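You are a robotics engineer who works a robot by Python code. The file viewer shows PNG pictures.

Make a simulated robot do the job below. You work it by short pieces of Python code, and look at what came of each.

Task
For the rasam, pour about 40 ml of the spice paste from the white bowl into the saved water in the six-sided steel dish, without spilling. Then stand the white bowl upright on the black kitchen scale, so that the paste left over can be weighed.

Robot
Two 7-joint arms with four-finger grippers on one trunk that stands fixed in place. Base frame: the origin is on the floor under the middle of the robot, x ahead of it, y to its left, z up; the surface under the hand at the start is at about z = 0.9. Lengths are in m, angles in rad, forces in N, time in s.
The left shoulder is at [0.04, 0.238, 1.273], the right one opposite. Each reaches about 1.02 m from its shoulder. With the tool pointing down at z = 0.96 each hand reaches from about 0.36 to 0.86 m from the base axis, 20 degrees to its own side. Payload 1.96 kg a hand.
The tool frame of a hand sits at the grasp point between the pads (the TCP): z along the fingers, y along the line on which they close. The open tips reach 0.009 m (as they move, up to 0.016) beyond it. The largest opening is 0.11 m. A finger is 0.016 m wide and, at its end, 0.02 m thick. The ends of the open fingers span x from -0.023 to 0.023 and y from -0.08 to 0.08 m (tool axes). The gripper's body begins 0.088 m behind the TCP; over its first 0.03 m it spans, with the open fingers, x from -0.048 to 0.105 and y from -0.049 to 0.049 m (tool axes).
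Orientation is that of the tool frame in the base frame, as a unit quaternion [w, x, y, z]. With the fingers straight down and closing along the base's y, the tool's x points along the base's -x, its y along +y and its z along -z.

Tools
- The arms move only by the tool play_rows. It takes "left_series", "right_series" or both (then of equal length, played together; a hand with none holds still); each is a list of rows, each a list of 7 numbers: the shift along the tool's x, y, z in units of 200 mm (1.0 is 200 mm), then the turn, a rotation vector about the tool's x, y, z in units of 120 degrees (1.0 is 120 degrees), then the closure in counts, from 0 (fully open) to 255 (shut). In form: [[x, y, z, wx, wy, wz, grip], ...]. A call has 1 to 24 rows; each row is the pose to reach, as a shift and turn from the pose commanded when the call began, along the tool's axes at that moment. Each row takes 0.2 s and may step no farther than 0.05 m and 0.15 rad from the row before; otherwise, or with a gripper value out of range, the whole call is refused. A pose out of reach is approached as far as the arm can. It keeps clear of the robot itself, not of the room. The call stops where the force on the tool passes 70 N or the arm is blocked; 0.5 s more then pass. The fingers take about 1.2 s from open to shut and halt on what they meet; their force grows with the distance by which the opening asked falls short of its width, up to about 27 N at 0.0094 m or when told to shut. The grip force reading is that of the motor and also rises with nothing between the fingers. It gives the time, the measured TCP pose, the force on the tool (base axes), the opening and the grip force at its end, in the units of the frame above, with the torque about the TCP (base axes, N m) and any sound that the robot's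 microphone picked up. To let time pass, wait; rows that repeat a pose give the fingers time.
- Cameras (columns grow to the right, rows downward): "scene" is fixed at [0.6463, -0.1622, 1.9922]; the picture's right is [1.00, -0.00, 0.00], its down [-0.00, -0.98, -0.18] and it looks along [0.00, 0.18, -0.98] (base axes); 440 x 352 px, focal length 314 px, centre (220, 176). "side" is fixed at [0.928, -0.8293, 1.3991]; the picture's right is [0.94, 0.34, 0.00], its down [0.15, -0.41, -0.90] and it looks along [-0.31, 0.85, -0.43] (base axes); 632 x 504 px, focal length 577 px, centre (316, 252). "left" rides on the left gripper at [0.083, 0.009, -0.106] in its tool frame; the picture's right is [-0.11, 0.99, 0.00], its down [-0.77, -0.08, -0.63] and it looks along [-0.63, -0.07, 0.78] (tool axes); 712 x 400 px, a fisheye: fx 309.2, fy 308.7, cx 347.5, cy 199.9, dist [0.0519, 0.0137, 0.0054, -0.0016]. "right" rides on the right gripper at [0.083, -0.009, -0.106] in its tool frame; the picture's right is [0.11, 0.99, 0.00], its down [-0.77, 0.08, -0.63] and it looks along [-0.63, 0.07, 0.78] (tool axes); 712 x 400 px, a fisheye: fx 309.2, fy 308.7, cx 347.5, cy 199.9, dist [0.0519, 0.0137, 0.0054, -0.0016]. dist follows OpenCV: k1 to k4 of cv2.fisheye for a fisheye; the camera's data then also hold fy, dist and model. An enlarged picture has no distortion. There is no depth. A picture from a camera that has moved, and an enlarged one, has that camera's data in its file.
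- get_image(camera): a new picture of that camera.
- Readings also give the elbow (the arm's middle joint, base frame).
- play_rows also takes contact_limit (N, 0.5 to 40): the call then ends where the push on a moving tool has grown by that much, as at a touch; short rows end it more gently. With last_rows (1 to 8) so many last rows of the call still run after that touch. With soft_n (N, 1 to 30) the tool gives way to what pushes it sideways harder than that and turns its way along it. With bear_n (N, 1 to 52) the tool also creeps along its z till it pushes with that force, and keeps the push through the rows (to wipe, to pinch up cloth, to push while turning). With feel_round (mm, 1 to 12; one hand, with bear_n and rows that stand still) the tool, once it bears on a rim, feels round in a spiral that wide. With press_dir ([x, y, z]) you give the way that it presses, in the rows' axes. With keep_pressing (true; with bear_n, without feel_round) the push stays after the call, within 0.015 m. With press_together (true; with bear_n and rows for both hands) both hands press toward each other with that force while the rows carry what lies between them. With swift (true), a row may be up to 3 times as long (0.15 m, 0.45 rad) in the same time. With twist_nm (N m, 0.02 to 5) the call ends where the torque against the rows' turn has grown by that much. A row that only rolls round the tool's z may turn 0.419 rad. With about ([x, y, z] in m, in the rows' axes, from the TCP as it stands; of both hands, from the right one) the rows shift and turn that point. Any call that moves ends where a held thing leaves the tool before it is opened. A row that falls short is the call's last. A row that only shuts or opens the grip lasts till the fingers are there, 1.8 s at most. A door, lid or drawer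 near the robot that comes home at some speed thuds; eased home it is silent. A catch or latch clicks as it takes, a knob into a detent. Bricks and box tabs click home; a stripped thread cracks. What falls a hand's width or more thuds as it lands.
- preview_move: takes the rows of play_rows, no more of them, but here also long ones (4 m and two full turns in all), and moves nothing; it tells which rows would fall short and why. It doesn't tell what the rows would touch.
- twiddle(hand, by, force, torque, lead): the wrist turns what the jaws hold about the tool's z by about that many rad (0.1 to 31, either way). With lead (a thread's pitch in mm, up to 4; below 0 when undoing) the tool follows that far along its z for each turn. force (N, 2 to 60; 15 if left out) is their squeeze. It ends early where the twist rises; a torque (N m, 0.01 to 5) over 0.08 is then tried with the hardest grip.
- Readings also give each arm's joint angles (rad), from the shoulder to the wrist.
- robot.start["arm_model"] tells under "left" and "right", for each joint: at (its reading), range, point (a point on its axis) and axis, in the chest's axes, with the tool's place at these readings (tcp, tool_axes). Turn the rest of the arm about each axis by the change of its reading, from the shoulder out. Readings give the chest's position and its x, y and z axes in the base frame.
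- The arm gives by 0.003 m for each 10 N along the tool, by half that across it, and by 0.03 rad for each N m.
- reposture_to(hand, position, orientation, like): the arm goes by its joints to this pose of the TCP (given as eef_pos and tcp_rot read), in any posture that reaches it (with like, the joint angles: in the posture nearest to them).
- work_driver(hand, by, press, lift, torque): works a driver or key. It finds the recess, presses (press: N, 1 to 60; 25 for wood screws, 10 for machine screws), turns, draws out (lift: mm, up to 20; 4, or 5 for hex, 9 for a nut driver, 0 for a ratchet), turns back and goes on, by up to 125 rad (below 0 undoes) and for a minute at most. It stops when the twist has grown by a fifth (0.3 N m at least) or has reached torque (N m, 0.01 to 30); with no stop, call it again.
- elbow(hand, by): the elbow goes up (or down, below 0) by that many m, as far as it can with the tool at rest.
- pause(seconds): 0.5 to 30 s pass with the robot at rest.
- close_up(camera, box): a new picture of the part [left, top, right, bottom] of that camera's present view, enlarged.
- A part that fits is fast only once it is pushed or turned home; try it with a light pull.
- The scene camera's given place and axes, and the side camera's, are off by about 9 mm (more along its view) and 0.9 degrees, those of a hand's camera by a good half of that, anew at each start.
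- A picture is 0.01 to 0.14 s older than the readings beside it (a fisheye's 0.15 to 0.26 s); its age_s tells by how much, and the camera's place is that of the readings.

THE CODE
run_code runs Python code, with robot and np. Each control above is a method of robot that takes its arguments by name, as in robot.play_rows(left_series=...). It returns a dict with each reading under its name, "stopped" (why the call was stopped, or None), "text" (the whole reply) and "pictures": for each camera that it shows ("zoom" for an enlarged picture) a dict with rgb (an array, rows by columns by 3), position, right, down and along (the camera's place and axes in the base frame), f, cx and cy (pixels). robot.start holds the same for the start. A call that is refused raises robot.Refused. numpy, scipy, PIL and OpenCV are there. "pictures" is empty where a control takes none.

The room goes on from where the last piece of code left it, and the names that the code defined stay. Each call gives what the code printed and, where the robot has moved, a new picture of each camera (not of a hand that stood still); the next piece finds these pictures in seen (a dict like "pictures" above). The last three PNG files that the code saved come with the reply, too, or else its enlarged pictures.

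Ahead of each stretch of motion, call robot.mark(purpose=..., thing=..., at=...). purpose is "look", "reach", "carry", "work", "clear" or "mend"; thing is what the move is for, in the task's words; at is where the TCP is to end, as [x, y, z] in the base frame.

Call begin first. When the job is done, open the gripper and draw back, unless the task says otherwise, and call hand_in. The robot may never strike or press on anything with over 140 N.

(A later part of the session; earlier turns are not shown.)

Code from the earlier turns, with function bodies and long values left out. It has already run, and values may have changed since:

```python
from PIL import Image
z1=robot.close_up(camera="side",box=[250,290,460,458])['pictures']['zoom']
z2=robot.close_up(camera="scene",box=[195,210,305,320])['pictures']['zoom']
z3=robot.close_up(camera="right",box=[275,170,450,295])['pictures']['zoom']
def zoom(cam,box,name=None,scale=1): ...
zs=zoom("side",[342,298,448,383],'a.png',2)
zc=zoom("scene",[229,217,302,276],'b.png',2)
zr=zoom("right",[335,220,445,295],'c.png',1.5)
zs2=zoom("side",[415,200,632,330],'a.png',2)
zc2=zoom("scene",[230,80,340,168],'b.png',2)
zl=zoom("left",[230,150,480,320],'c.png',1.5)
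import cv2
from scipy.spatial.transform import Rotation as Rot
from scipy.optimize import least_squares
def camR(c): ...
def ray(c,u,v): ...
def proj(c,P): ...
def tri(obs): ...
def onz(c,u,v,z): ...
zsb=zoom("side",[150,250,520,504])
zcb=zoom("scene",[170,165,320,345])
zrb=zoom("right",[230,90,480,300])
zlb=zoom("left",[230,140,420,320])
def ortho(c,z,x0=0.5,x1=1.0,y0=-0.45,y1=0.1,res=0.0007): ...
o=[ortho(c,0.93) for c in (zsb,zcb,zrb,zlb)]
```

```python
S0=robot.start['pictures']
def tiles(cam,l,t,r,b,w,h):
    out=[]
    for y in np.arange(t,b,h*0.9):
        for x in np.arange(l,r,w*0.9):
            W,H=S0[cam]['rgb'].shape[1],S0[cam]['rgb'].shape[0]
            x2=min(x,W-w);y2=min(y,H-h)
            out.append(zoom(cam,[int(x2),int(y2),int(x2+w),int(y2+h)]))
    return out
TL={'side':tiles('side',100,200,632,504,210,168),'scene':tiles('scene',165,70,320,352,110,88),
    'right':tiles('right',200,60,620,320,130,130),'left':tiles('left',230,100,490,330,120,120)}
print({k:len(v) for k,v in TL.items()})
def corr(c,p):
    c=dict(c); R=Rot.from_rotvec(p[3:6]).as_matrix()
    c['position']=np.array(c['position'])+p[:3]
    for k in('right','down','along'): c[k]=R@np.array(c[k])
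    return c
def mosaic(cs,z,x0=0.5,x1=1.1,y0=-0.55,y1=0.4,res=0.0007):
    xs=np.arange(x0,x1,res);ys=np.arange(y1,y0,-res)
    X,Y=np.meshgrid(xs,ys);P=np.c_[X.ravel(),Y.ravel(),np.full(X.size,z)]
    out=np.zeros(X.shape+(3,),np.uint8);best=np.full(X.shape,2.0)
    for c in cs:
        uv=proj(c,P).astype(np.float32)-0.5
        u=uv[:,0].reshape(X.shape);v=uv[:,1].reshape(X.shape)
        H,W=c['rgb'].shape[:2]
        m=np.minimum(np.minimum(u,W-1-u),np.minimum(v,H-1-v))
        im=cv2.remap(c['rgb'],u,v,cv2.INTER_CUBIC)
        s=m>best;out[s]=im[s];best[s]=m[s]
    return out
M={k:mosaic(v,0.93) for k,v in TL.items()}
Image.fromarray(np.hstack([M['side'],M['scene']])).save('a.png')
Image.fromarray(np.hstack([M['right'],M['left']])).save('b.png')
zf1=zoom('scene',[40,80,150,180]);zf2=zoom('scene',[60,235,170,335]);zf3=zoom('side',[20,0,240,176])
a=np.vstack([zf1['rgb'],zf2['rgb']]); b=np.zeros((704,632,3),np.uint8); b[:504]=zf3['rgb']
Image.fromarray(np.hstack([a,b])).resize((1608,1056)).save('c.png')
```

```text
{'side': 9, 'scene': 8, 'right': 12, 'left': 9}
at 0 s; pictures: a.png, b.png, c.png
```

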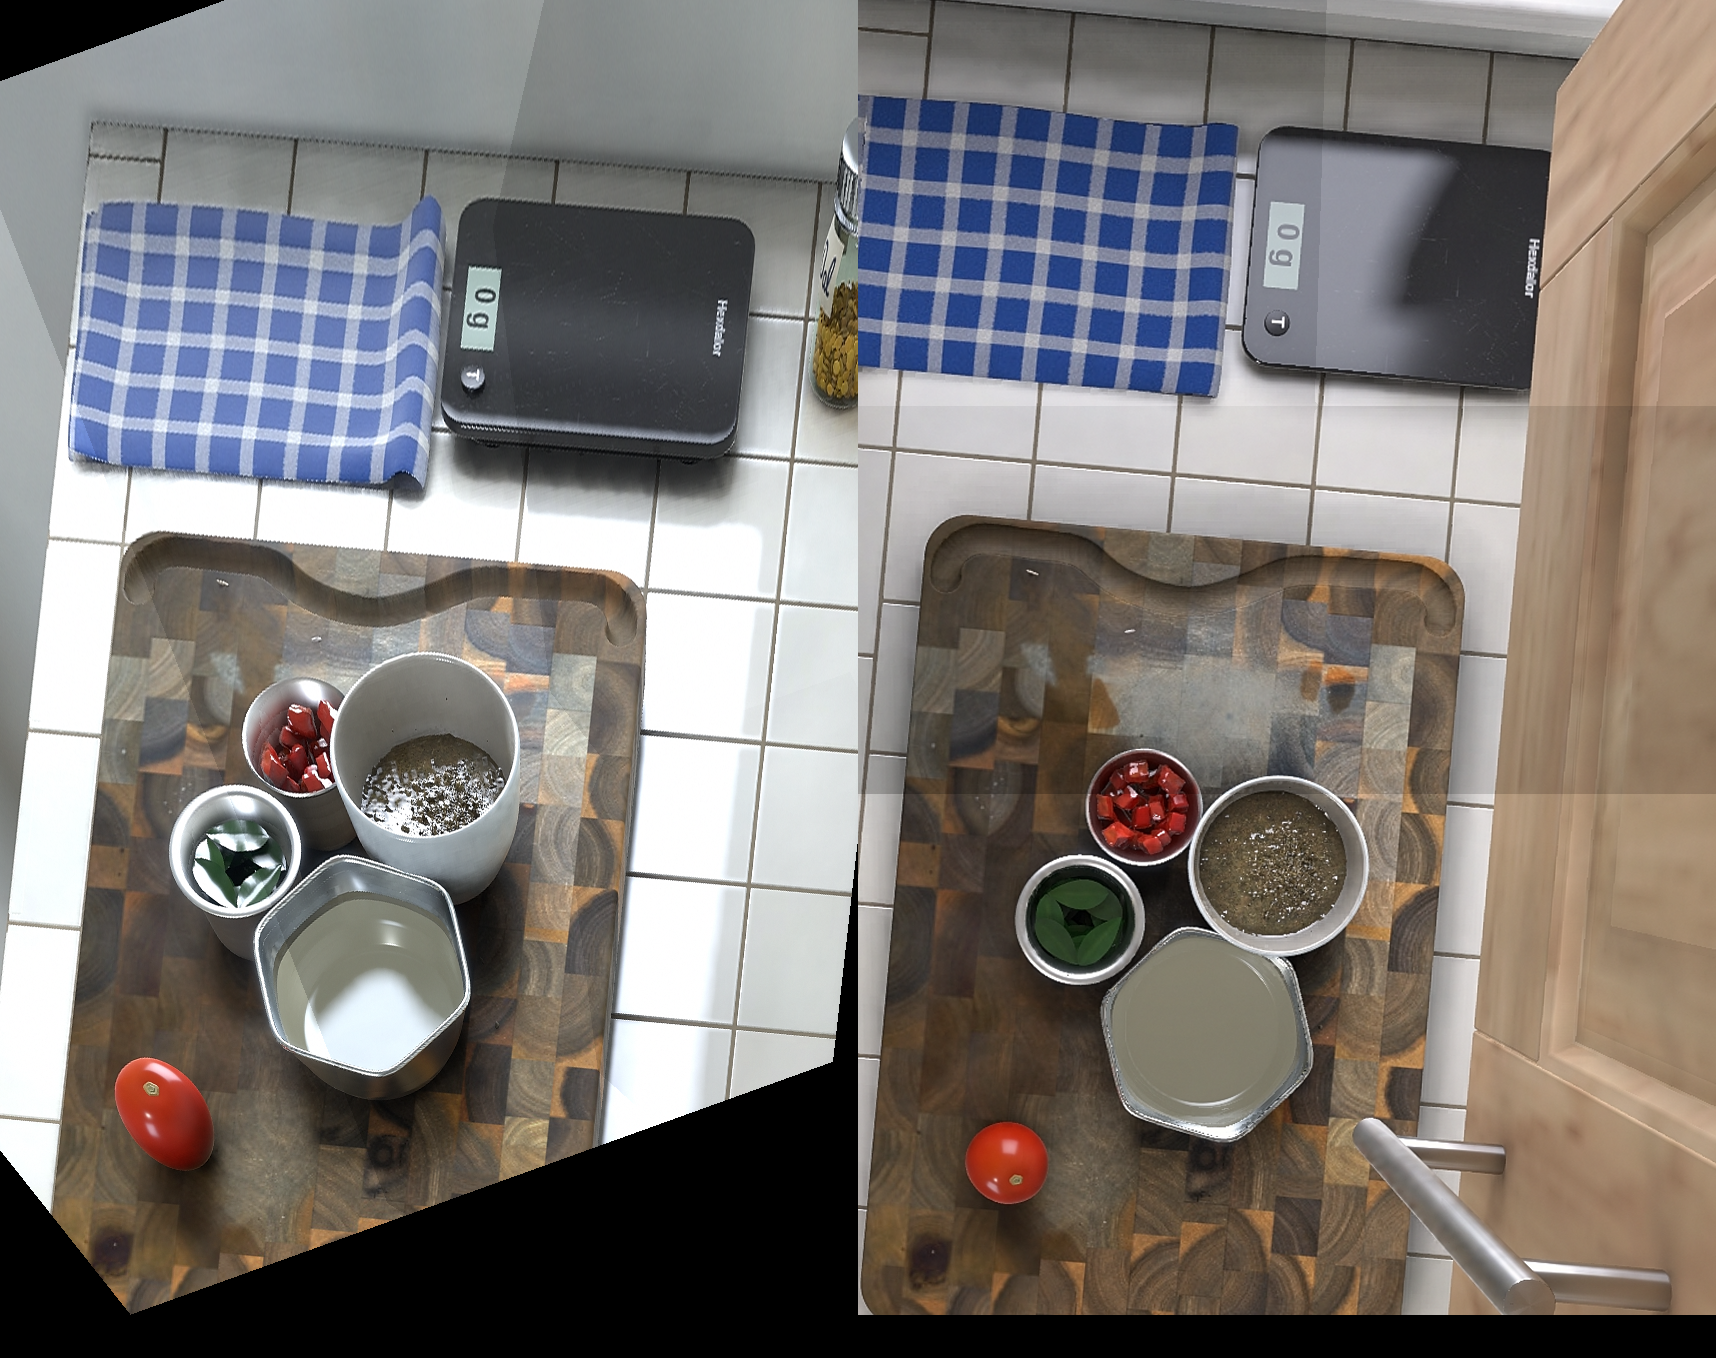

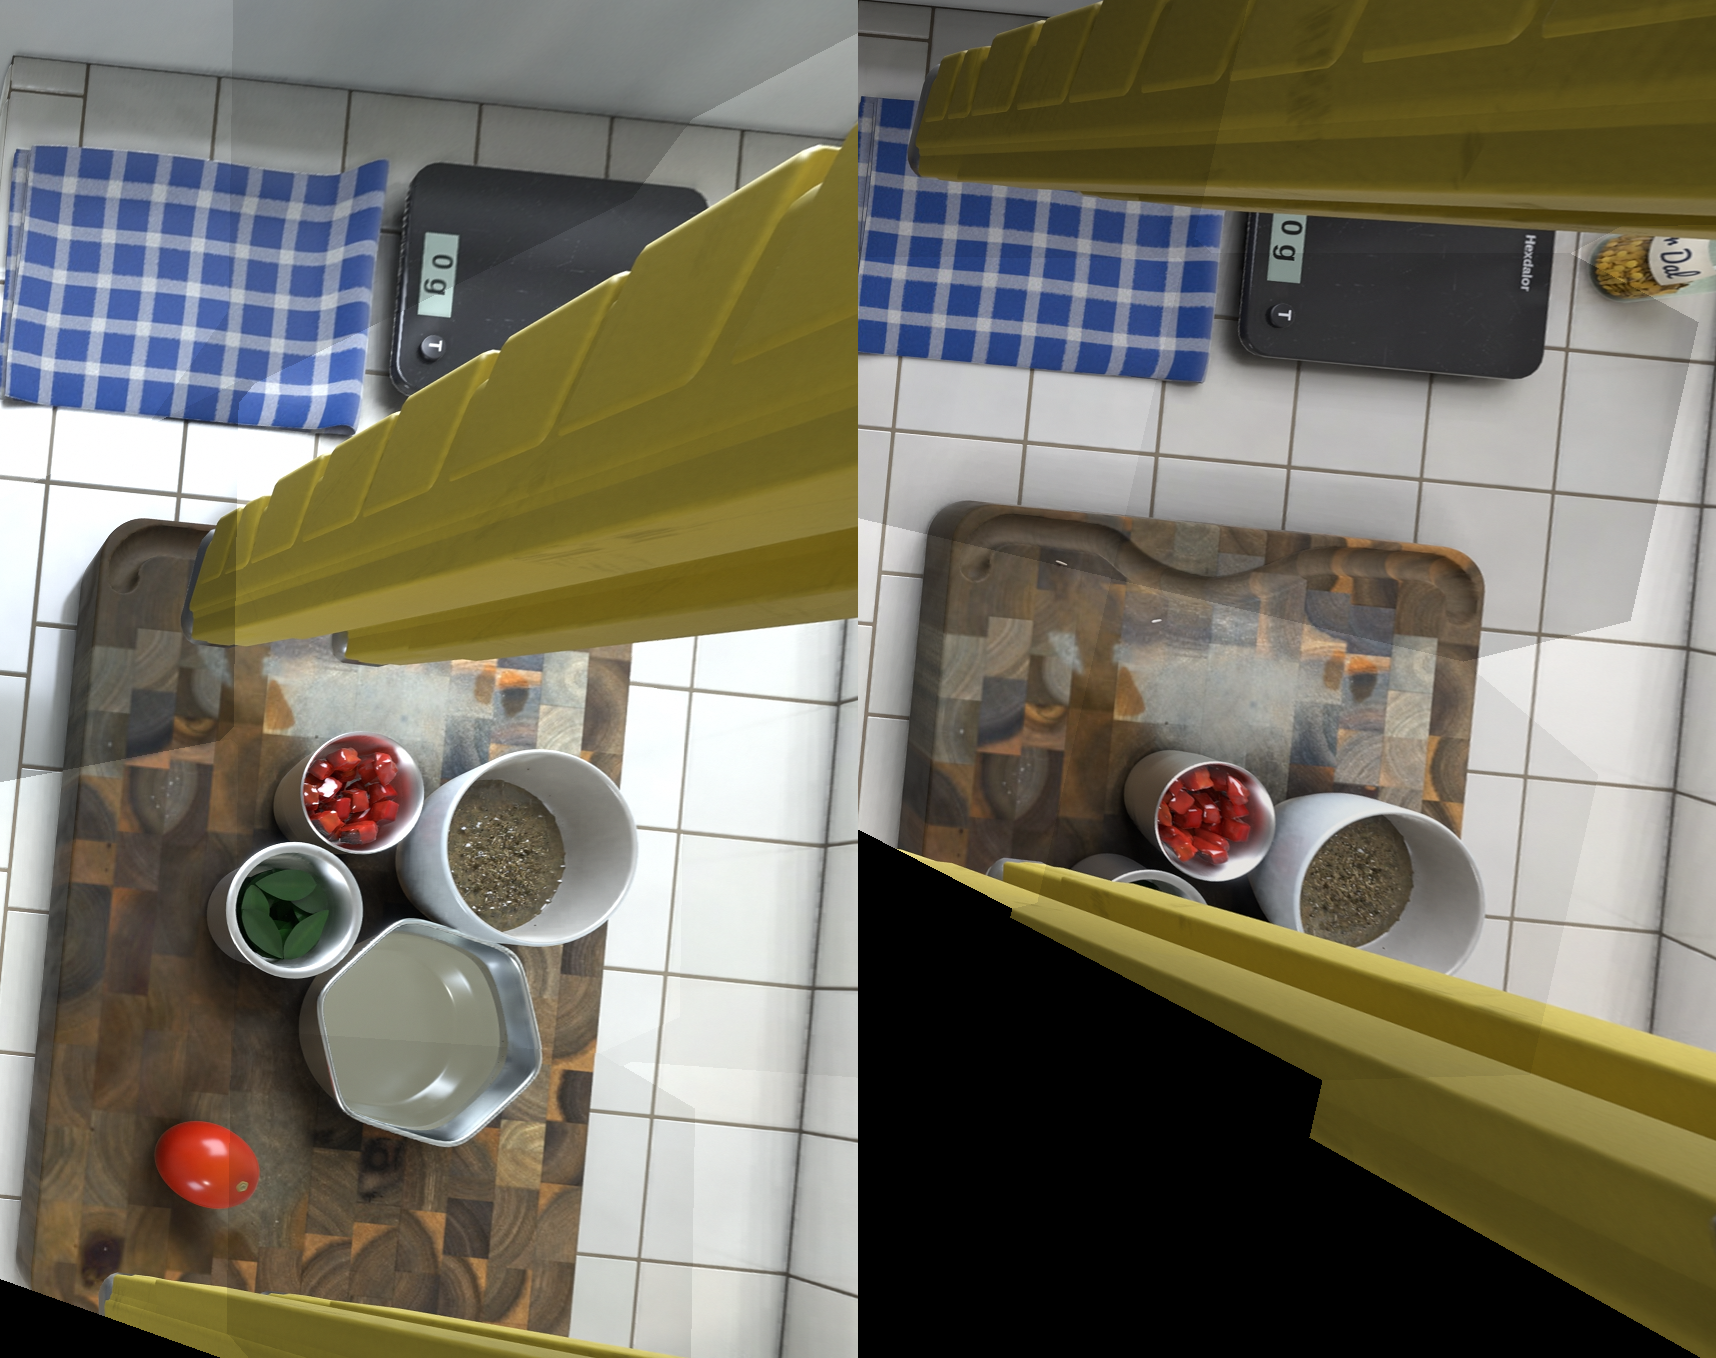

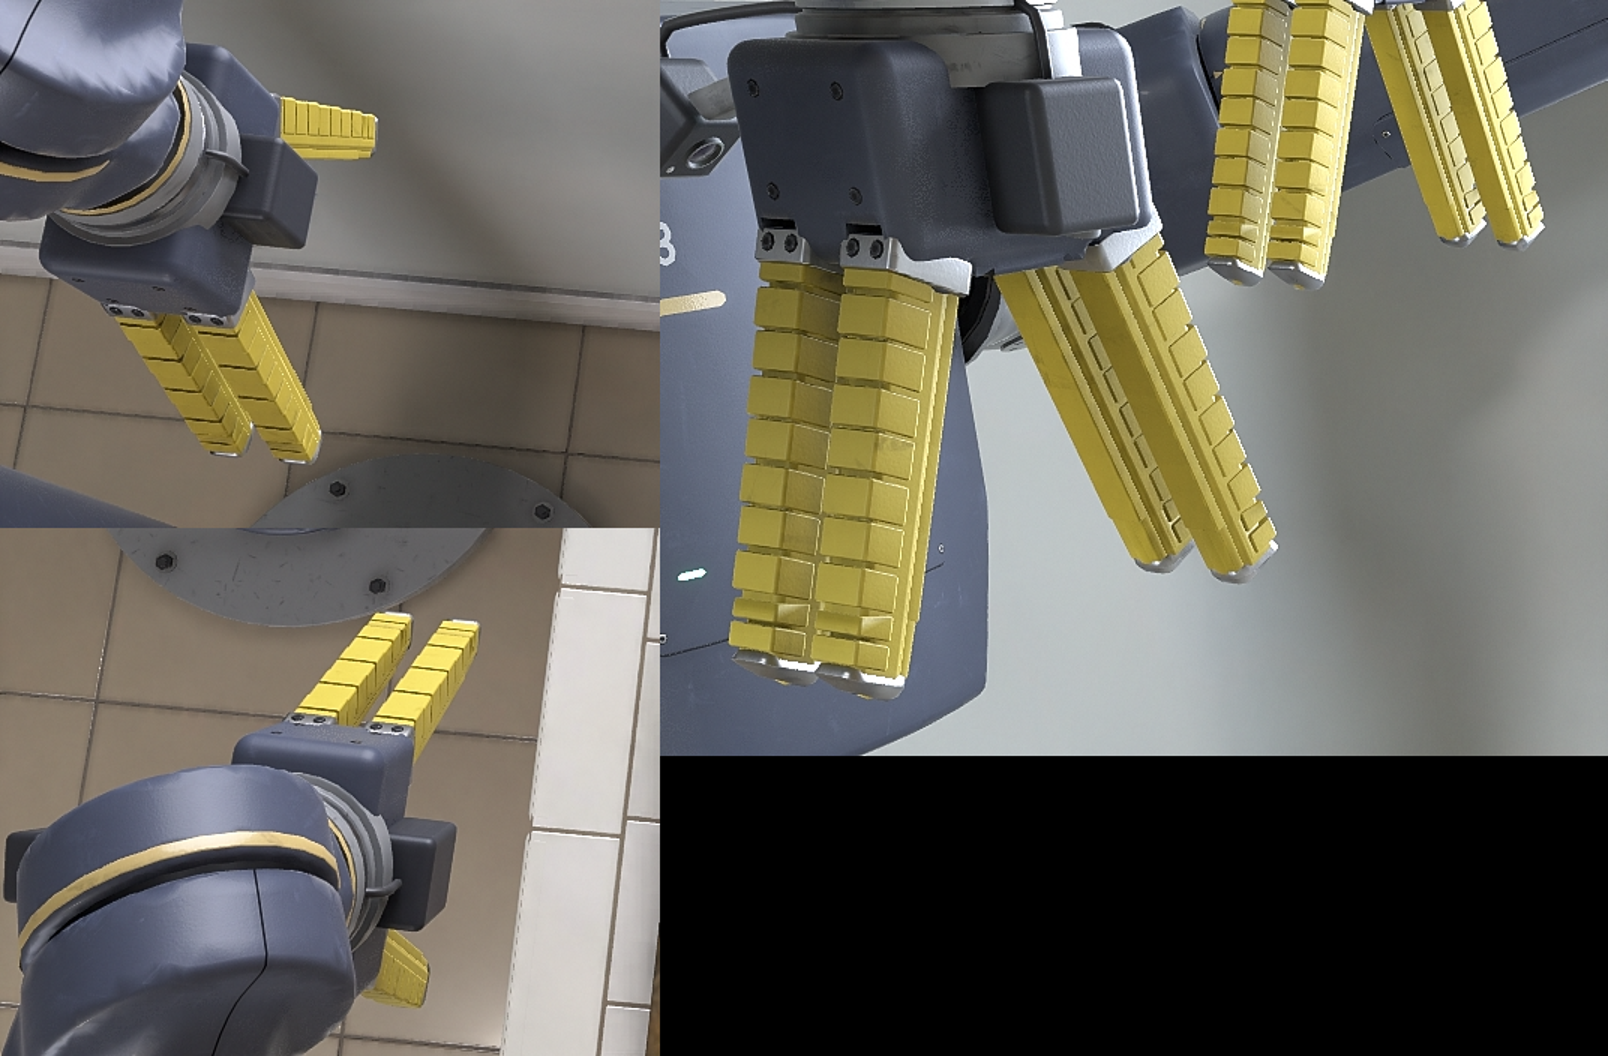

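```python
res=0.0007
def m2w(u,v,z): return np.array([0.5+u*res,0.4-v*res,z])
def prep(im):
    g=np.log(cv2.cvtColor(im,cv2.COLOR_RGB2GRAY).astype(np.float32)+10)
    ch=np.log(im[...,0].astype(np.float32)+10)-np.log(im[...,2].astype(np.float32)+10)
    f=lambda a:cv2.GaussianBlur(a,(0,0),1.2)-cv2.GaussianBlur(a,(0,0),8)
    return np.dstack([f(g),f(ch)])
def match(A,B,u,v,h=28,s=45,du=0,dv=0):
    if min(u+du,v+dv,u,v)-h-s<0 or max(u,u+du)+h+s>=A.shape[1] or max(v,v+dv)+h+s>=A.shape[0]: return None
    T=A[v-h:v+h+1,u-h:u+h+1];Sx=B[v+dv-h-s:v+dv+h+s+1,u+du-h-s:u+du+h+s+1]
    r=cv2.matchTemplate(Sx,T,cv2.TM_CCOEFF_NORMED);_,mx,_,(a,b)=cv2.minMaxLoc(r)
    if a in(0,2*s) or b in (0,2*s): return None
    cxx=r[b,a-1]-2*r[b,a]+r[b,a+1];cyy=r[b-1,a]-2*r[b,a]+r[b+1,a]
    if max(cxx,cyy)>-0.006: return None
    return u+du+a-s+0.5*(r[b,a-1]-r[b,a+1])/cxx, v+dv+b-s+0.5*(r[b-1,a]-r[b+1,a])/cyy, mx
PM={k:prep(v) for k,v in M.items()}
names=['side','scene','right','left']
C0={k:{a:b for a,b in TL[k][0].items() if a!='rgb'} for k in names}
def dircam(c,P): # unit dir in camera frame
    d=(P-c['position'])@camR(c); return d/np.linalg.norm(d)
tracks=[]
for v in range(600,1270,30):
    for u in range(75,570,30):
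        xl=70-(v-540)*0.09
        if u<xl+35 or u>xl+500: continue
        if any(np.hypot(u-a,v-b)<r+32 for a,b,r in[(286,806,60),(420,865,92),(222,920,66),(348,1035,112),(148,1162,42),(520,1150,40),(580,1230,50)]): continue
        ob={'scene':dircam(C0['scene'],m2w(u,v,0.93))}
        for k,du,dv in(('side',42,5),('right',28,-4),('left',28,-8)):
            m=match(PM['scene'],PM[k],u,v,s=14,du=du,dv=dv)
            if m and m[2]>0.7: ob[k]=dircam(C0[k],m2w(m[0],m[1],0.93))
        if len(ob)>1: tracks.append(('board',ob))
print(len(tracks),{k:sum(k in t[1] for t in tracks) for k in names})
def man(pl,**kw):
    tracks.append((pl,{k:dircam(C0[k],m2w(u-(858 if k in('scene','left') else 0),v,0.93)) for k,(u,v) in kw.items()}))
man('counter',scene=(893,450),left=(893,431),right=(48,482))
man('counter',scene=(1033,461),left=(1025,442),right=(179,494))
man('counter',scene=(1173,474),left=(1157,454))
man('counter',scene=(1312,486),left=(1289,467))
man('counter',scene=(1454,499),left=(1420,480),side=(648,591))
man('counter',left=(1554,492),side=(778,602))
man('counter',left=(1566,350),side=(793,461))
man('counter',left=(1540,634),side=(763,745),right=(692,690))
man('counter',left=(1527,776),side=(749,886),right=(679,831))
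man('counter',left=(1514,918),side=(735,1027),right=(666,974))
man('scale',scene=(1265,286),left=(1268,279),side=(461,348),right=(418,314))
man('scale',scene=(1298,289),left=(1300,282),side=(494,351),right=(451,317))
man('scale',scene=(1271,201),side=(469,265),right=(425,232))
man('scale',scene=(1304,204),side=(502,268),right=(459,235))
man(None,scene=(1016,1180),side=(151,1088),right=(243,1186))
def Rq(q): return Rot.from_quat([q[1],q[2],q[3],q[0]]).as_matrix()
st=robot.start
HP={h:(np.array(st[h+'_eef_pos']),Rq(st[h+'_tcp_rot'])) for h in('left','right')}
def dz(z,u,v):
    d=np.array([(u-z['cx'])/z['f'],(v-z['cy'])/z['f'],1]);return d/np.linalg.norm(d)
tips=[('side','right',1,-1,dz(zf3,(783-660)/1.5,672/1.5)),('side','right',-1,-1,dz(zf3,(865-660)/1.5,686/1.5)),
('side','right',1,1,dz(zf3,(1165-660)/1.5,563/1.5)),('side','right',-1,1,dz(zf3,(1243-660)/1.5,571/1.5)),
('side','left',1,-1,dz(zf3,(1238-660)/1.5,277/1.5)),('side','left',-1,-1,dz(zf3,(1300-660)/1.5,280/1.5)),
('side','left',1,1,dz(zf3,(1460-660)/1.5,239/1.5)),('side','left',-1,1,dz(zf3,(1523-660)/1.5,242/1.5)),
('scene','left',1,-1,dz(zf1,232/1.5,440/1.5)),('scene','left',-1,-1,dz(zf1,300/1.5,447/1.5)),('scene','left',-1,1,dz(zf1,360/1.5,133/1.5)),
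('scene','right',1,1,dz(zf2,393/1.5,(630-528)/1.5)),('scene','right',-1,1,dz(zf2,460/1.5,(638-528)/1.5)),('scene','right',-1,-1,dz(zf2,410/1.5,(985-528)/1.5))]
def unpack(x):
    cs={k:corr(C0[k],x[6*i:6*i+6]) for i,k in enumerate(names)}
    return cs,dict(board=x[24],counter=x[25],scale=x[26]),x[27:30]
def resid(x,ret=False):
    cs,zz,tp=unpack(x);RR={k:camR(c) for k,c in cs.items()};r=[];pts=[]
    for pl,ob in tracks:
        A=np.zeros((3,3));b=np.zeros(3);L=[]
        for k,d in ob.items():
            d=RR[k]@d;d=d/np.linalg.norm(d);Mx=np.eye(3)-np.outer(d,d);A+=Mx;b+=Mx@cs[k]['position'];L.append((Mx,cs[k]['position']))
        if pl: A[2,2]+=1e4;b[2]+=1e4*zz[pl]
        P=np.linalg.solve(A,b);pts.append(P)
        for Mx,o in L: r+=list(Mx@(P-o)/0.0005)
    n=len(r)
    for k,h,sx,sy,d in tips:
        P=HP[h][0]+HP[h][1]@(tp*[sx,sy,1]);d=RR[k]@d
        r+=list(np.cross(d,P-cs[k]['position'])/0.002)
    n2=len(r)
    for i,k in enumerate(names):
        s=1 if i<2 else .55
        r+=list(x[6*i:6*i+3]/(0.006*s))+list(x[6*i+3:6*i+6]/(0.0095*s))
    r+=list((tp-[0.0135,0.068,0.005])/0.003)
    r=np.array(r)
    if ret: return r[:n]*0.5,r[n:n2]*2,pts
    return r
x0=np.r_[np.zeros(24),0.93,0.89,0.91,0.0135,0.068,0.005]
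sol=least_squares(resid,x0,loss='soft_l1',f_scale=1.5,x_scale=0.01)
XB=sol.x
print(XB[:24].reshape(4,6).round(4),XB[24:].round(4))
r1,r2,pts=resid(XB,True);print(np.sqrt((r1**2).mean()),np.abs(r1).max(),r2.reshape(-1,3).round(1))
print(np.round(pts[-15:],4))
cov=np.linalg.inv(sol.jac.T@sol.jac);print(np.sqrt(np.diag(cov)).round(4))
CP={k:XB[6*i:6*i+6] for i,k in enumerate(names)}
```

```text
164 {'side': 76, 'scene': 164, 'right': 104, 'left': 91}
[[-0.0012 -0.0014  0.0039  0.0038  0.0078  0.0066]
 [ 0.0067  0.0057 -0.0092 -0.0031 -0.0114 -0.0073]
 [-0.0031 -0.0004 -0.0002  0.0056 -0.0021  0.0038]
 [-0.0007 -0.0045  0.0074 -0.0013  0.0021 -0.0018]] [0.9336 0.898  0.9168 0.0152 0.0715 0.008 ]
0.10833646331395688 0.8958949696050433 [[-0.8 -0.4  1.1]
 [-0.9 -0.5  0.9]
 [ 1.3  0.8 -0.6]
 [ 0.7  0.5 -0.1]
 [ 0.2  0.3  1.4]
 [-0.3 -0.   1.3]
 [ 0.9  0.5 -0.5]
 [ 0.6  0.6  1.5]
 [ 1.1  0.  -0.5]
 [ 0.9 -0.6 -0.5]
 [-1.3 -0.4  0.3]
 [-0.4 -1.1  0.2]
 [-0.4 -1.5  0.2]
 [ 1.6  0.  -0.4]]
[[ 0.5434  0.093   0.898 ]
 [ 0.6431  0.0846  0.898 ]
 [ 0.743   0.075   0.898 ]
 [ 0.8426  0.0654  0.898 ]
 [ 0.9441  0.0554  0.898 ]
 [ 1.0432  0.0458  0.898 ]
 [ 1.0535  0.1533  0.898 ]
 [ 1.0327 -0.0622  0.898 ]
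 [ 1.0227 -0.1695  0.898 ]
 [ 1.0127 -0.2773  0.898 ]
 [ 0.8064  0.2028  0.9168]
 [ 0.8301  0.2006  0.9168]
 [ 0.8114  0.2626  0.9168]
 [ 0.8353  0.2603  0.9168]
 [ 0.629  -0.4078  0.9825]]
[0.0029 0.0028 0.0023 0.0007 0.0007 0.0023 0.0026 0.0019 0.0032 0.0019
 0.0027 0.0023 0.0009 0.001  0.0023 0.0007 0.0008 0.0023 0.0011 0.0015
 0.0024 0.0012 0.0011 0.0024 0.0027 0.0028 0.0028 0.0007 0.0007 0.0023]
at 0 s; pictures: none, as the robot has not moved
```

```python
Zs,Zc,Zr=corr(zs,CP['side']),corr(zc,CP['scene']),corr(zr,CP['right'])
Z1,Z2,Z3=corr(z1,CP['side']),corr(z2,CP['scene']),corr(z3,CP['right'])
def fitcircle(sets,x0):
    def f(x):
        r=[]
        for c,s,pp in sets:
            for u,v in pp:
                P=onz(c,u/s,v/s,x[2]); r.append(np.hypot(*(P[:2]-x[:2]))-x[3])
        return np.array(r)*1000
    s=least_squares(f,x0);return s.x.round(4),np.round(s.fun,1)
rim=fitcircle([(Zs,2,[(97,385),(150,257),(300,163),(450,123),(600,115),(800,138),(1000,212),(1130,320),(1190,440)]),
 (Zc,2,[(202,372),(431,138),(659,372),(440,607),(268,205),(596,208),(595,538)]),
 (Zr,1.5,[(211,600),(280,716),(480,772),(680,738),(790,655),(830,555)])],[0.8,-0.2,0.98,0.06]);print('rim outer',rim)
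rimi=fitcircle([(Zs,2,[(127,385),(192,520),(300,603),(500,676),(700,697),(900,672),(1070,595),(1158,450)]),
 (Zr,1.5,[(258,515),(350,435),(450,401),(560,392),(670,407),(753,452)])],[0.8,-0.2,0.98,0.06]);print('rim inner',rimi)
paste=fitcircle([(Zs,2,[(200,505),(280,422),(380,383),(480,360),(600,359),(780,378),(900,428),(1000,490),(1065,585)]),
 (Zc,2,[(231,372),(415,177),(603,372),(430,552),(290,222),(550,240),(550,500),(290,505)]),
 (Zr,1.5,[(260,520),(310,585),(400,630),(490,639),(600,620),(700,565),(753,480)])],[0.8,-0.2,0.96,0.05]);print('paste',paste)
print('chilli',fitcircle([(Z1,1,[(191,85),(215,54),(270,42),(320,51),(230,124),(275,131)]),(Z2,1,[(135,82),(175,41),(215,82),(175,122)]),(Z3,1,[(470,305),(565,235),(655,295),(560,370)])],[0.72,-0.17,0.97,0.04]))
print('leaves',fitcircle([(Z1,1,[(30,157),(125,99),(226,150),(130,210)]),(Z2,1,[(88,160),(133,114),(177,160),(133,206)]),(Z3,1,[(283,230),(390,141),(498,220),(390,309)])],[0.68,-0.25,0.97,0.04]))
# dish corners
dside=[(265,185),(417,246),(422,368),(232,427),(73,338),(105,229)]
dscene=[(205,165),(273,187),(295,263),(240,319),(168,299),(147,222)]
dright=[(372,352),(324,459),(170,481),(52,400),(82,291),(250,261)]
for a,b,c in zip(dside,dscene,dright): print(tri([(Z1,*a),(Z2,*b),(Z3,*c)]))
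Zs2=corr(zs2,CP['side'])
for p in[(215,320),(855,422),(810,640),(80,505),(177,475)]: print('scale',onz(Zs2,p[0]/2,p[1]/2,0.9168).round(3))
print('jar',onz(Zs2,1085/2,600/2,0.898), 'wall',onz(Zs2,415/2,318/2,0.898),onz(Zs2,992/2,413/2,0.898))
```

```text
rim outer (array([ 0.8026, -0.2013,  0.9891,  0.0593]), array([-0.2, -0.2, -0.3,  0.3,  0.2,  0.4,  0.1, -0.8,  0.1,  0.3, -0.1,
       -0.1,  0.2, -0.1,  1.1, -0.2,  0.1,  0.3, -0.7,  0.6, -0.5, -0.4]))
rim inner (array([ 0.8026, -0.2014,  0.9889,  0.0557]), array([ 0. , -0.3,  0. ,  0.1,  0. , -0.2, -0.1,  0.3, -0.2,  0.5,  0.1,
       -0.3,  0.3, -0.3]))
paste (array([ 0.8026, -0.2012,  0.9624,  0.0495]), array([ 0. ,  0.6, -0.2,  0. , -1. ,  0.5, -0.4,  0.3, -0.1, -0. , -0.3,
        0.5, -1. ,  0.3, -0.3, -0.1,  0.5,  0.3, -0.4,  0.4,  0.2,  0.1,
        0.1,  0. ]))
chilli (array([ 0.7155, -0.1624,  0.9679,  0.0394]), array([-0.7, -0.1,  0.3, -0.2, -0. , -0. ,  0.7,  0.1,  0. ,  0.2, -0.2,
        0.2, -0.3,  0.1]))
leaves (array([ 0.6723, -0.2375,  0.968 ,  0.0436]), array([-0.3, -0. ,  0. , -0.1,  0.1, -0.1,  0. ,  0.3, -0.4,  0.4, -0.2,
        0.2]))
(array([ 0.7405, -0.2433,  0.97  ]), array([0.0022, 0.0025, 0.0007]))
(array([ 0.8095, -0.264 ,  0.9711]), array([0.0006, 0.0008, 0.0008]))
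(array([ 0.8279, -0.3361,  0.9702]), array([0.0017, 0.0009, 0.0021]))
(array([ 0.7724, -0.3864,  0.968 ]), array([0.0014, 0.0011, 0.0021]))
(array([ 0.7029, -0.3655,  0.9714]), array([0.0013, 0.0022, 0.0019]))
(array([ 0.6858, -0.2953,  0.9701]), array([0.0002, 0.0008, 0.0009]))
scale [0.808 0.315 0.917]
scale [1.023 0.299 0.917]
scale [1.008 0.133 0.917]
scale [0.788 0.15  0.917]
scale [0.814 0.182 0.917]
jar [1.09290768 0.22657086 0.898     ] wall [0.87339759 0.38623971 0.898     ] [1.07242189 0.36703579 0.898     ]
at 0 s; pictures: none, as the robot has not moved
```

```python
BC=np.array([0.8026,-0.2013]);ZR=0.9895;ZB=0.9336
sil=[(Zs,2,[(1178,530),(1160,600),(1130,680),(1085,755),(1020,830),(960,875),(880,922),(780,957),(680,967),(600,965),(100,450),(112,530),(125,595),(145,650),(165,690)]),
(Zr,1.5,[(800,465),(770,400),(740,360),(715,337),(560,271),(500,268),(440,277),(380,298),(330,330),(297,362),(270,410)])]
dd=np.arange(0,0.057,0.004)
env=np.full(len(dd),9.)
for c,s,pp in sil:
    for u,v in pp:
        env=np.minimum(env,[np.hypot(*(onz(c,u/s,v/s,ZR-d)[:2]-BC)) for d in dd])
print(np.c_[dd,env].round(4))
zd=zoom('side',[268,345,400,450],'a.png',2); Zd=corr(zd,CP['side'])
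zd2=zoom('scene',[214,256,288,315],'b.png',2.5); Zd2=corr(zd2,CP['scene'])
zd3=zoom('right',[280,200,375,275],'c.png',1.5); Zd3=corr(zd3,CP['right'])
r=robot.preview_move(left_series=[[-1.5,-0.5,0.5,0,0,0,0]]);print(r)
```

```text
[[0.     0.0602]
 [0.004  0.0588]
 [0.008  0.0578]
 [0.012  0.0572]
 [0.016  0.057 ]
 [0.02   0.0565]
 [0.024  0.054 ]
 [0.028  0.0518]
 [0.032  0.0499]
 [0.036  0.0483]
 [0.04   0.0467]
 [0.044  0.0433]
 [0.048  0.0387]
 [0.052  0.0335]
 [0.056  0.0283]]
{'stopped': None, 'text': 'every row is in reach', 'every row is in reach': '', 'pictures': {}}
at 0 s; pictures: scene, side, a.png, b.png, c.png
```

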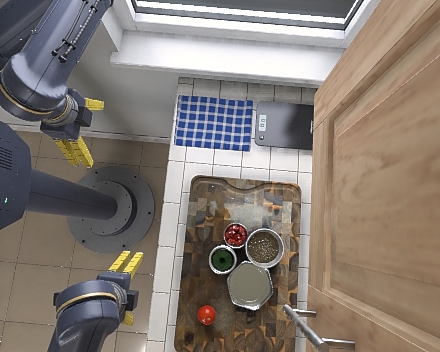

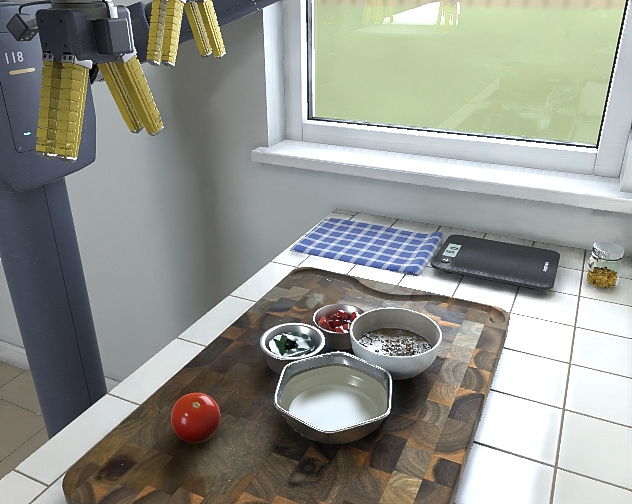

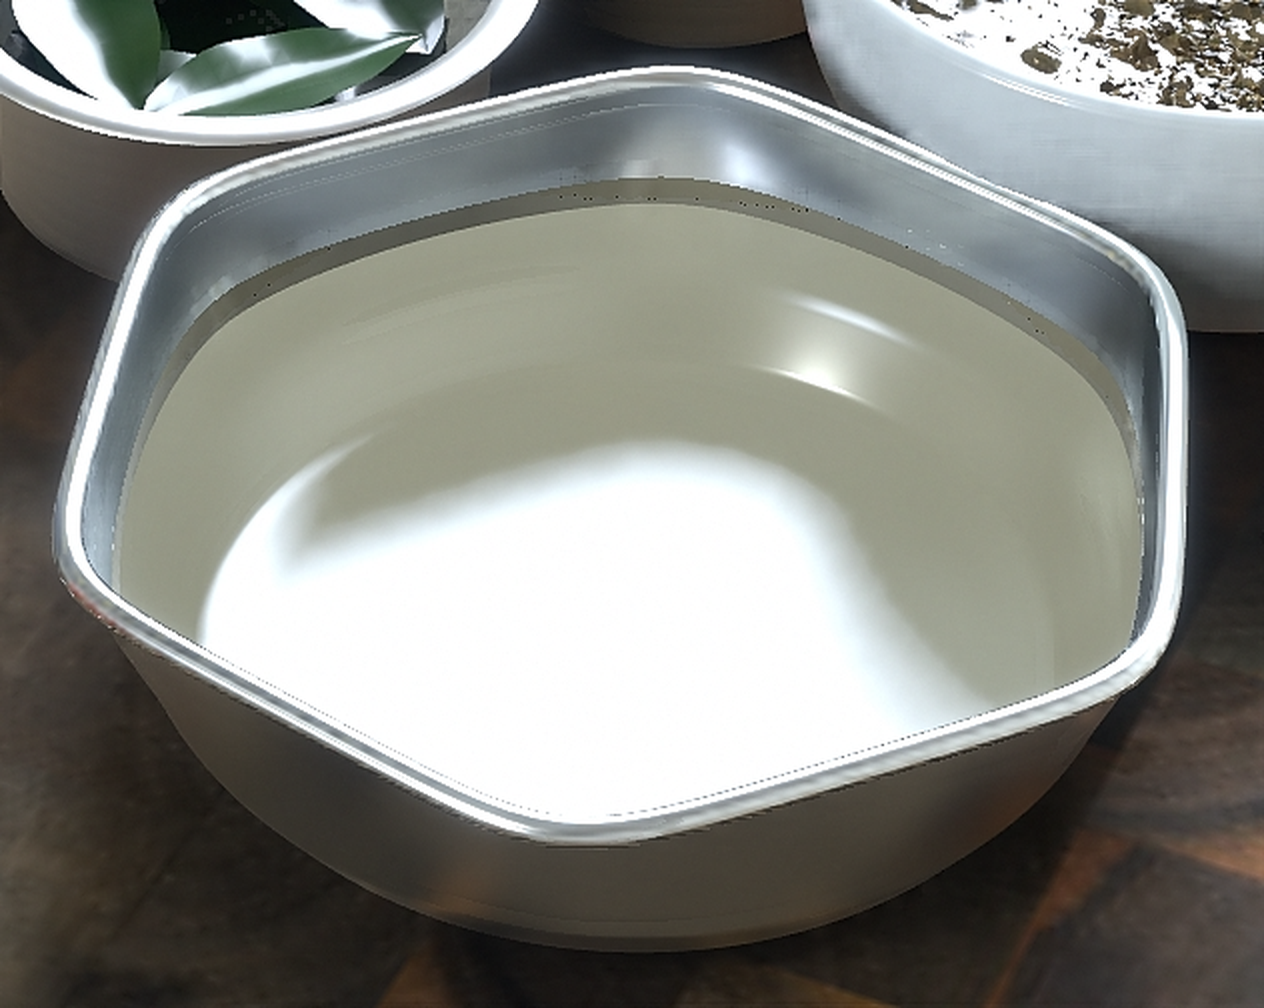

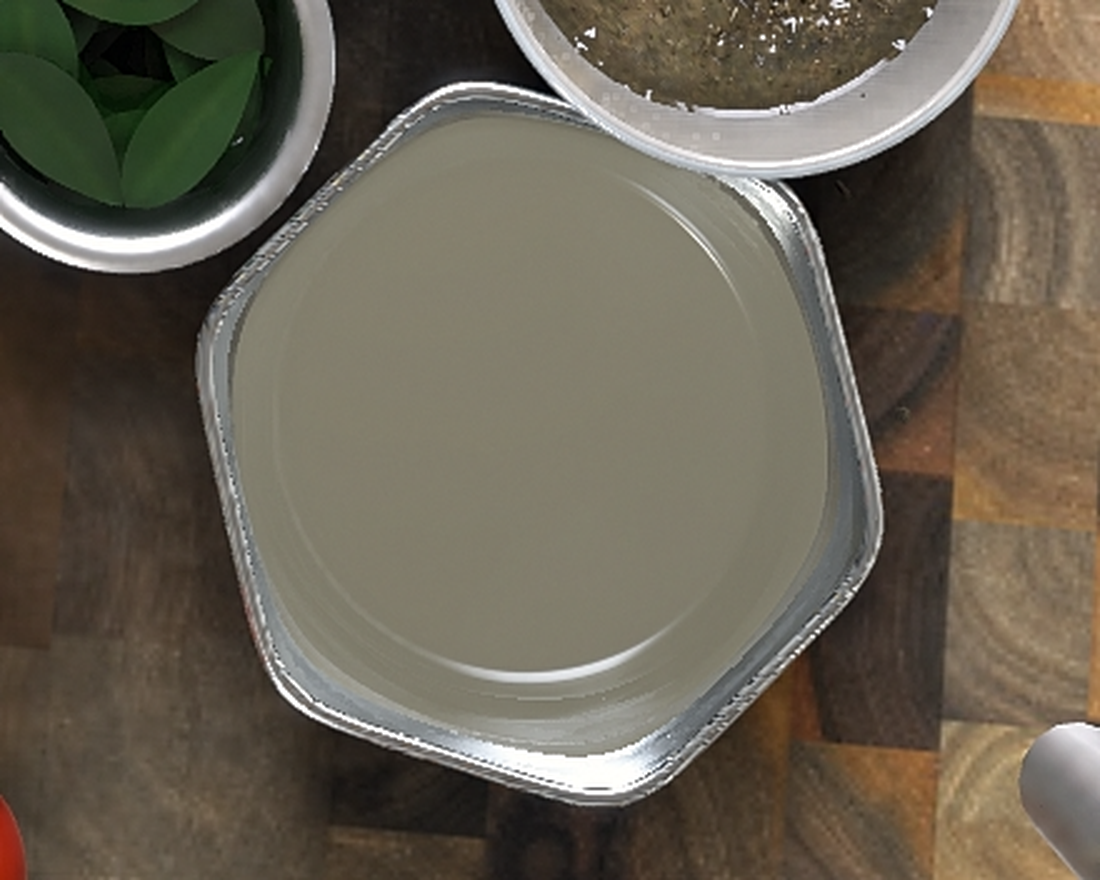

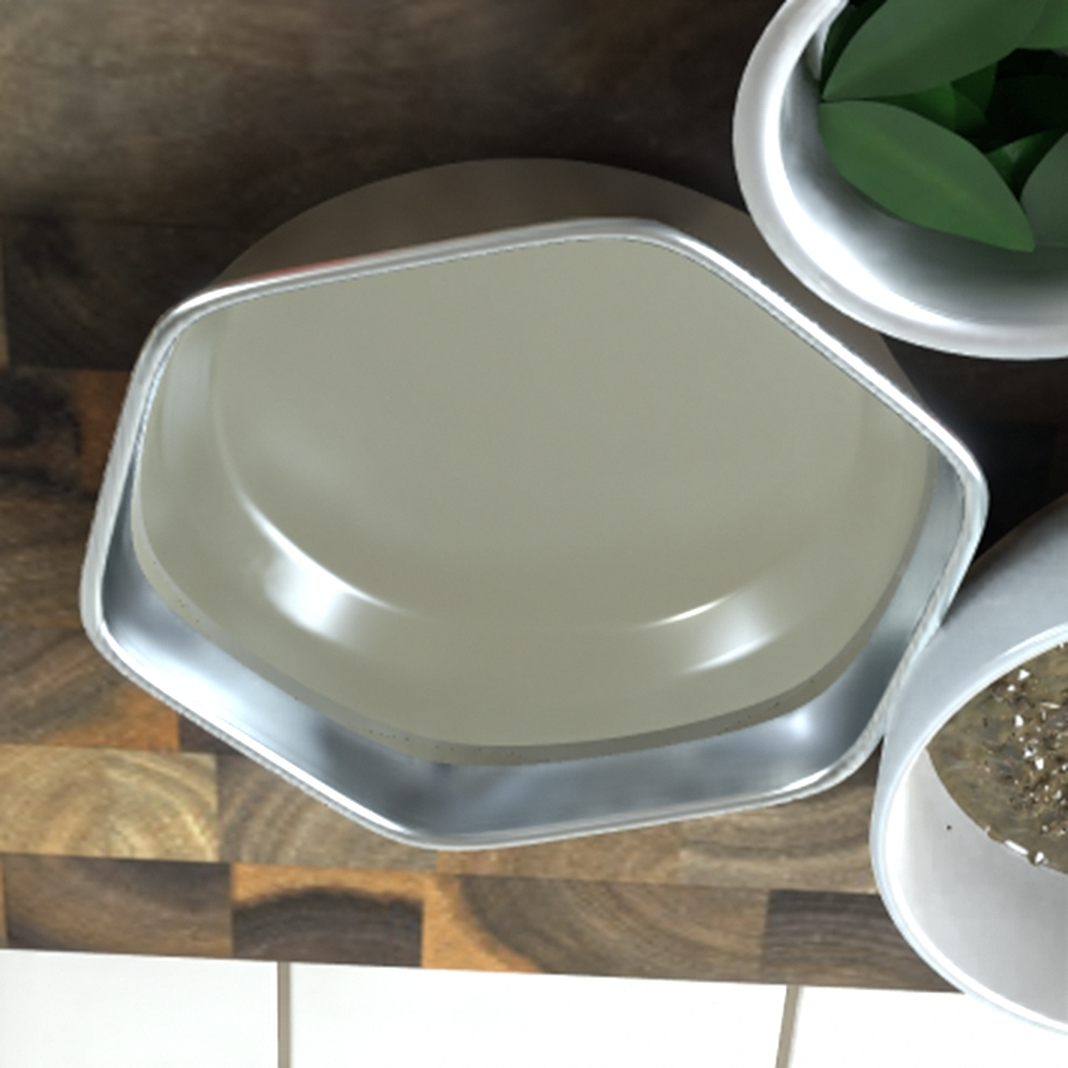

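```python
def fithex(sets,x0):
    def f(x):
        r=[]
        for c,s,pp in sets:
            for u,v in pp:
                P=onz(c,u/s,v/s,x[2]);d=P[:2]-x[:2];a=np.arctan2(d[1],d[0])
                r.append(np.hypot(*d)-x[3]-x[4]*np.cos(6*(a-np.radians(43.6))))
        return np.array(r)*1000
    s=least_squares(f,x0);return s.x.round(4),np.round(s.fun,1)
print('light',fithex([(Zd,2,[(145,480),(200,355),(270,298),(400,249),(530,215),(640,203),(760,217),(900,268),(1030,336),(1110,415),(1140,530)]),
(Zd3,1.5,[(140,490),(170,570),(280,660),(400,728),(520,746),(650,730),(790,685),(870,600),(920,490)]),(Zd2,2.5,[(234,400),(500,117),(828,470)])],[0.7565,-0.315,0.957,0.06,0]))
print('dark',fithex([(Zd,2,[(185,345),(250,277),(400,226),(530,190),(650,178),(760,191),(900,245),(1030,311),(1110,380)]),
(Zd3,1.5,[(132,520),(160,587),(280,680),(400,748),(510,765),(650,748),(790,705),(880,610),(930,490)])],[0.7565,-0.315,0.957,0.06,0]))
from scipy.interpolate import PchipInterpolator as PI
rin=PI([0,0.008,0.016,0.027,0.036,0.042,0.047,0.050,0.051],[0.0557,0.0547,0.053,0.0495,0.0445,0.039,0.031,0.02,0.0])
rout=PI([0,0.008,0.016,0.027,0.036,0.044,0.05,0.056],[0.0593,0.0583,0.0566,0.053,0.0485,0.0425,0.036,0.028])
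g=np.arange(-0.056,0.056,0.0008);D=np.arange(0.0002,0.051,0.0004)
GX,GD=np.meshgrid(g,D);WID=2*np.sqrt(np.clip(rin(GD)**2-GX**2,0,None))*0.0008*0.0004*1e6
def vol(th,h=0):
    zrel=(0.0557-GX)*np.sin(th)-GD*np.cos(th)
    return (WID*np.clip((h-zrel)/0.0004+0.5,0,1)).sum()
V0=vol(0,-0.027);print('V0',V0)
for t in range(22,52,2): print(t,[round(V0-vol(np.radians(t),h),1) for h in (0,0.002,0.004,0.006)])
for d in(0.029,0.031,0.032,0.033,0.034,0.035): print(d,round(V0-vol(0,-d),1),float(rin(d)))
def az(a): a=np.radians(a);return np.array([np.cos(a),np.sin(a),0])
Z=np.array([0,0,1.])
def rv(ax,deg): return Rot.from_rotvec(np.array(ax)*np.radians(deg)).as_matrix()
def graspR(phi,al,be):
    r=az(phi);t=az(phi+90);R=np.c_[t,r,-Z]
    R=rv(t,al)@R      # wrist leans outward
    return R@rv([0,1,0],-be) # wrist leans to +t
R=graspR(108,12,15);print(R.round(3), -R[:,2]@az(108), -R[:,2]@az(198))
def row(p0,R0,p,R,g): return list(R0.T@(p-p0)/0.2)+list(Rot.from_matrix(R0.T@R).as_rotvec()/np.radians(120))+[g]
SH=np.array([0.04,0.2376,1.2733])
def wd(p,R): return np.linalg.norm(p-0.2278*R[:,2]-SH)
p0,R0=HP['left']
for al,be in[(12,0),(12,5),(12,8),(12,10),(12,12),(12,15),(12,20)]:
    R=graspR(108,al,be);p=np.r_[BC,0.985]+0.054*az(108)
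    print(al,be,round(wd(p,R),3),robot.preview_move(left_series=[row(p0,R0,p,R,0)])['text'])
```

```text
light (array([ 0.7568, -0.3145,  0.954 ,  0.0626,  0.0013]), array([-0.3, -0.2,  0.1,  0. ,  0.3,  0.3,  0.4,  0.3,  0. ,  0.5,  1.1,
        1. , -0.2, -1. ,  0.1,  0.1,  0.1, -0.7, -1.1, -0.3, -0.1, -0.1,
       -0.2]))
dark (array([ 0.7565, -0.3146,  0.9576,  0.0632,  0.0017]), array([-0.8,  0.4, -0.2,  0.3, -0.1,  0.5,  0.3, -0.4,  0.4,  0.9, -0.2,
       -0.7, -0. ,  0.1,  0.6, -0.7, -0.4,  0.1]))
V0 123.5491412216167
22 [np.float64(-47.0), np.float64(-64.1), np.float64(-81.2), np.float64(-97.9)]
24 [np.float64(-31.6), np.float64(-48.3), np.float64(-65.1), np.float64(-81.6)]
26 [np.float64(-16.8), np.float64(-33.1), np.float64(-49.5), np.float64(-65.8)]
28 [np.float64(-2.8), np.float64(-18.5), np.float64(-34.5), np.float64(-50.5)]
30 [np.float64(10.4), np.float64(-4.7), np.float64(-20.2), np.float64(-35.8)]
32 [np.float64(22.8), np.float64(8.2), np.float64(-6.7), np.float64(-21.8)]
34 [np.float64(34.1), np.float64(20.3), np.float64(6.0), np.float64(-8.5)]
36 [np.float64(44.5), np.float64(31.4), np.float64(17.8), np.float64(3.9)]
38 [np.float64(53.9), np.float64(41.6), np.float64(28.7), np.float64(15.4)]
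40 [np.float64(62.5), np.float64(50.9), np.float64(38.7), np.float64(26.0)]
42 [np.float64(70.2), np.float64(59.3), np.float64(47.8), np.float64(35.8)]
44 [np.float64(77.2), np.float64(67.0), np.float64(56.1), np.float64(44.7)]
46 [np.float64(83.5), np.float64(73.9), np.float64(63.7), np.float64(52.9)]
48 [np.float64(89.1), np.float64(80.2), np.float64(70.6), np.float64(60.4)]
50 [np.float64(94.2), np.float64(85.9), np.float64(76.9), np.float64(67.2)]
0.029 15.1 0.04861810405425403
0.031 29.7 0.04760549255136126
0.032 36.7 0.047050069264479494
0.033 43.6 0.04646184804650461
0.034 50.3 0.045840789216834495
0.035 56.8 0.045186853094867
[[-0.902 -0.302  0.308]
 [-0.35   0.93  -0.111]
 [-0.253 -0.208 -0.945]] 0.20082727174830145 0.2588190451025208
12 0 0.81 left hand would fall short: row 1 (row 1: the arm is stretched; short by 0.026 m and 0.017 rad; no clear posture reaches the last pose from here; it does with the tool turned by [-0.244, -0.454, 0.07] rad about the base axes)
12 5 0.796 left hand would fall short: row 1 (row 1: the arm is stretched; short by 0.009 m and 0.0 rad; no clear posture reaches the last pose from here; it does with the tool turned by [0.157, -0.489, 0.105] rad about the base axes)
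12 8 0.788 every row is in reach
12 10 0.783 every row is in reach
12 12 0.778 every row is in reach
12 15 0.77 every row is in reach
12 20 0.759 every row is in reach
at 0 s; pictures: scene, side
```

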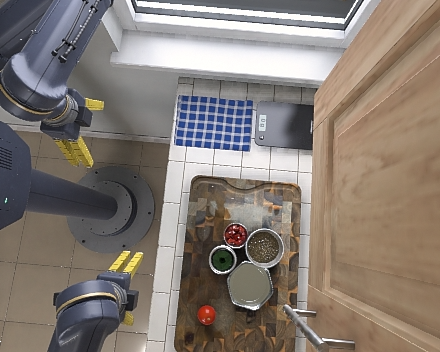

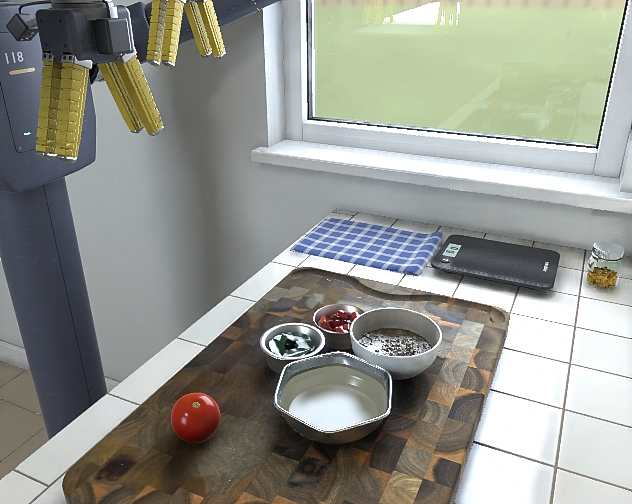

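```python
DC=np.array([0.7565,-0.3148,0.970])
def lowest(th):
    d=np.linspace(0,0.056,57);return ((0.0575-rout(d))*np.sin(np.radians(th))-d*np.cos(np.radians(th))).min()
print([(t,round(lowest(t),3)) for t in range(0,60,5)])
PHI,AL,BE=108,12,16
RG=graspR(PHI,AL,BE); pG=0.0545*az(PHI)+np.array([0,0,-0.003])
def pourpose(L,th,de,psi):
    Rb=rv(az(PHI+de+psi+90),th)@rv(Z,psi); pb=L-Rb@(0.0575*az(PHI+de)); return pb,Rb
for de in(115,122,130):
  for psi in(-20,-10,0,10):
    L=DC+0.012*az(142)-0.015*az(PHI+de+psi);L[2]=1.02
    o=[]
    for th in(0,10,15,20,28,38,50):
        pb,Rb=pourpose(L,th,de,psi);o.append(round(wd(pb+Rb@pG,Rb@RG),3))
    print(de,psi,L.round(3),[float(a) for a in o])
for psi in(0,10,20,30,40):
    pb=np.array([0.915,0.222,0.9168+0.056]);Rb=rv(Z,psi);p=pb+Rb@pG;R=Rb@RG
    print('scale',psi,round(wd(p,R),3),(p-0.228*R[:,2]).round(3),robot.preview_move(left_series=[row(p0,R0,p,R,0)])['text'])
# sill & cabinet
Sd=corr(S0['side'],CP['side']);Sc=corr(S0['scene'],CP['scene'])
print('sill corner',tri([(Sd,251,152),(Sc,110,59)]))
for z in(1.4,1.45,1.5): print(onz(Sc,314,91,z).round(3),onz(Sc,309,287,z).round(3),onz(Sc,286,308,z).round(3))
```

```text
[(0, np.float64(-0.056)), (5, np.float64(-0.053)), (10, np.float64(-0.05)), (15, np.float64(-0.046)), (20, np.float64(-0.043)), (25, np.float64(-0.038)), (30, np.float64(-0.034)), (35, np.float64(-0.029)), (40, np.float64(-0.024)), (45, np.float64(-0.021)), (50, np.float64(-0.017)), (55, np.float64(-0.013))]
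115 -20 [ 0.761 -0.302  1.02 ] [0.827, 0.805, 0.795, 0.784, 0.769, 0.753, 0.738]
115 -10 [ 0.76  -0.299  1.02 ] [0.808, 0.792, 0.785, 0.778, 0.768, 0.759, 0.751]
115 0 [ 0.758 -0.297  1.02 ] [0.791, 0.782, 0.779, 0.775, 0.771, 0.769, 0.769]
115 10 [ 0.756 -0.295  1.02 ] [0.778, 0.776, 0.776, 0.777, 0.779, 0.783, 0.791]
122 -20 [ 0.76 -0.3   1.02] [0.82, 0.801, 0.792, 0.784, 0.772, 0.759, 0.747]
122 -10 [ 0.759 -0.298  1.02 ] [0.8, 0.788, 0.783, 0.778, 0.771, 0.765, 0.762]
122 0 [ 0.757 -0.296  1.02 ] [0.783, 0.778, 0.776, 0.775, 0.775, 0.776, 0.781]
122 10 [ 0.755 -0.294  1.02 ] [0.769, 0.772, 0.774, 0.777, 0.783, 0.791, 0.803]
130 -20 [ 0.759 -0.298  1.02 ] [0.811, 0.797, 0.79, 0.784, 0.775, 0.767, 0.76]
130 -10 [ 0.757 -0.296  1.02 ] [0.79, 0.783, 0.78, 0.778, 0.775, 0.774, 0.776]
130 0 [ 0.755 -0.295  1.02 ] [0.773, 0.773, 0.774, 0.776, 0.779, 0.786, 0.796]
130 10 [ 0.753 -0.294  1.02 ] [0.759, 0.767, 0.772, 0.778, 0.787, 0.801, 0.819]
scale 0 0.792 [0.824 0.298 1.184] left hand would fall short: row 1 (row 1: joint 7 at its end (1 is at the shoulder); short by 0.008 m and 0.0 rad; no clear posture reaches the last pose from here; it does with the tool turned by [0.157, -0.489, 0.105] rad about the base axes)
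scale 10 0.779 [0.813 0.281 1.184] every row is in reach
scale 20 0.77 [0.804 0.262 1.184] every row is in reach
scale 30 0.764 [0.799 0.242 1.184] every row is in reach
scale 40 0.762 [0.797 0.222 1.184] every row is in reach
sill corner (array([0.2982, 0.4185, 1.0193]), array([0.0034, 0.0034]))
[0.85  0.122 1.4  ] [ 0.817 -0.251  1.4  ] [ 0.775 -0.286  1.4  ]
[0.833 0.098 1.45 ] [ 0.803 -0.243  1.45 ] [ 0.764 -0.275  1.45 ]
[0.816 0.074 1.5  ] [ 0.789 -0.235  1.5  ] [ 0.754 -0.264  1.5  ]
at 0 s; pictures: scene, side
```

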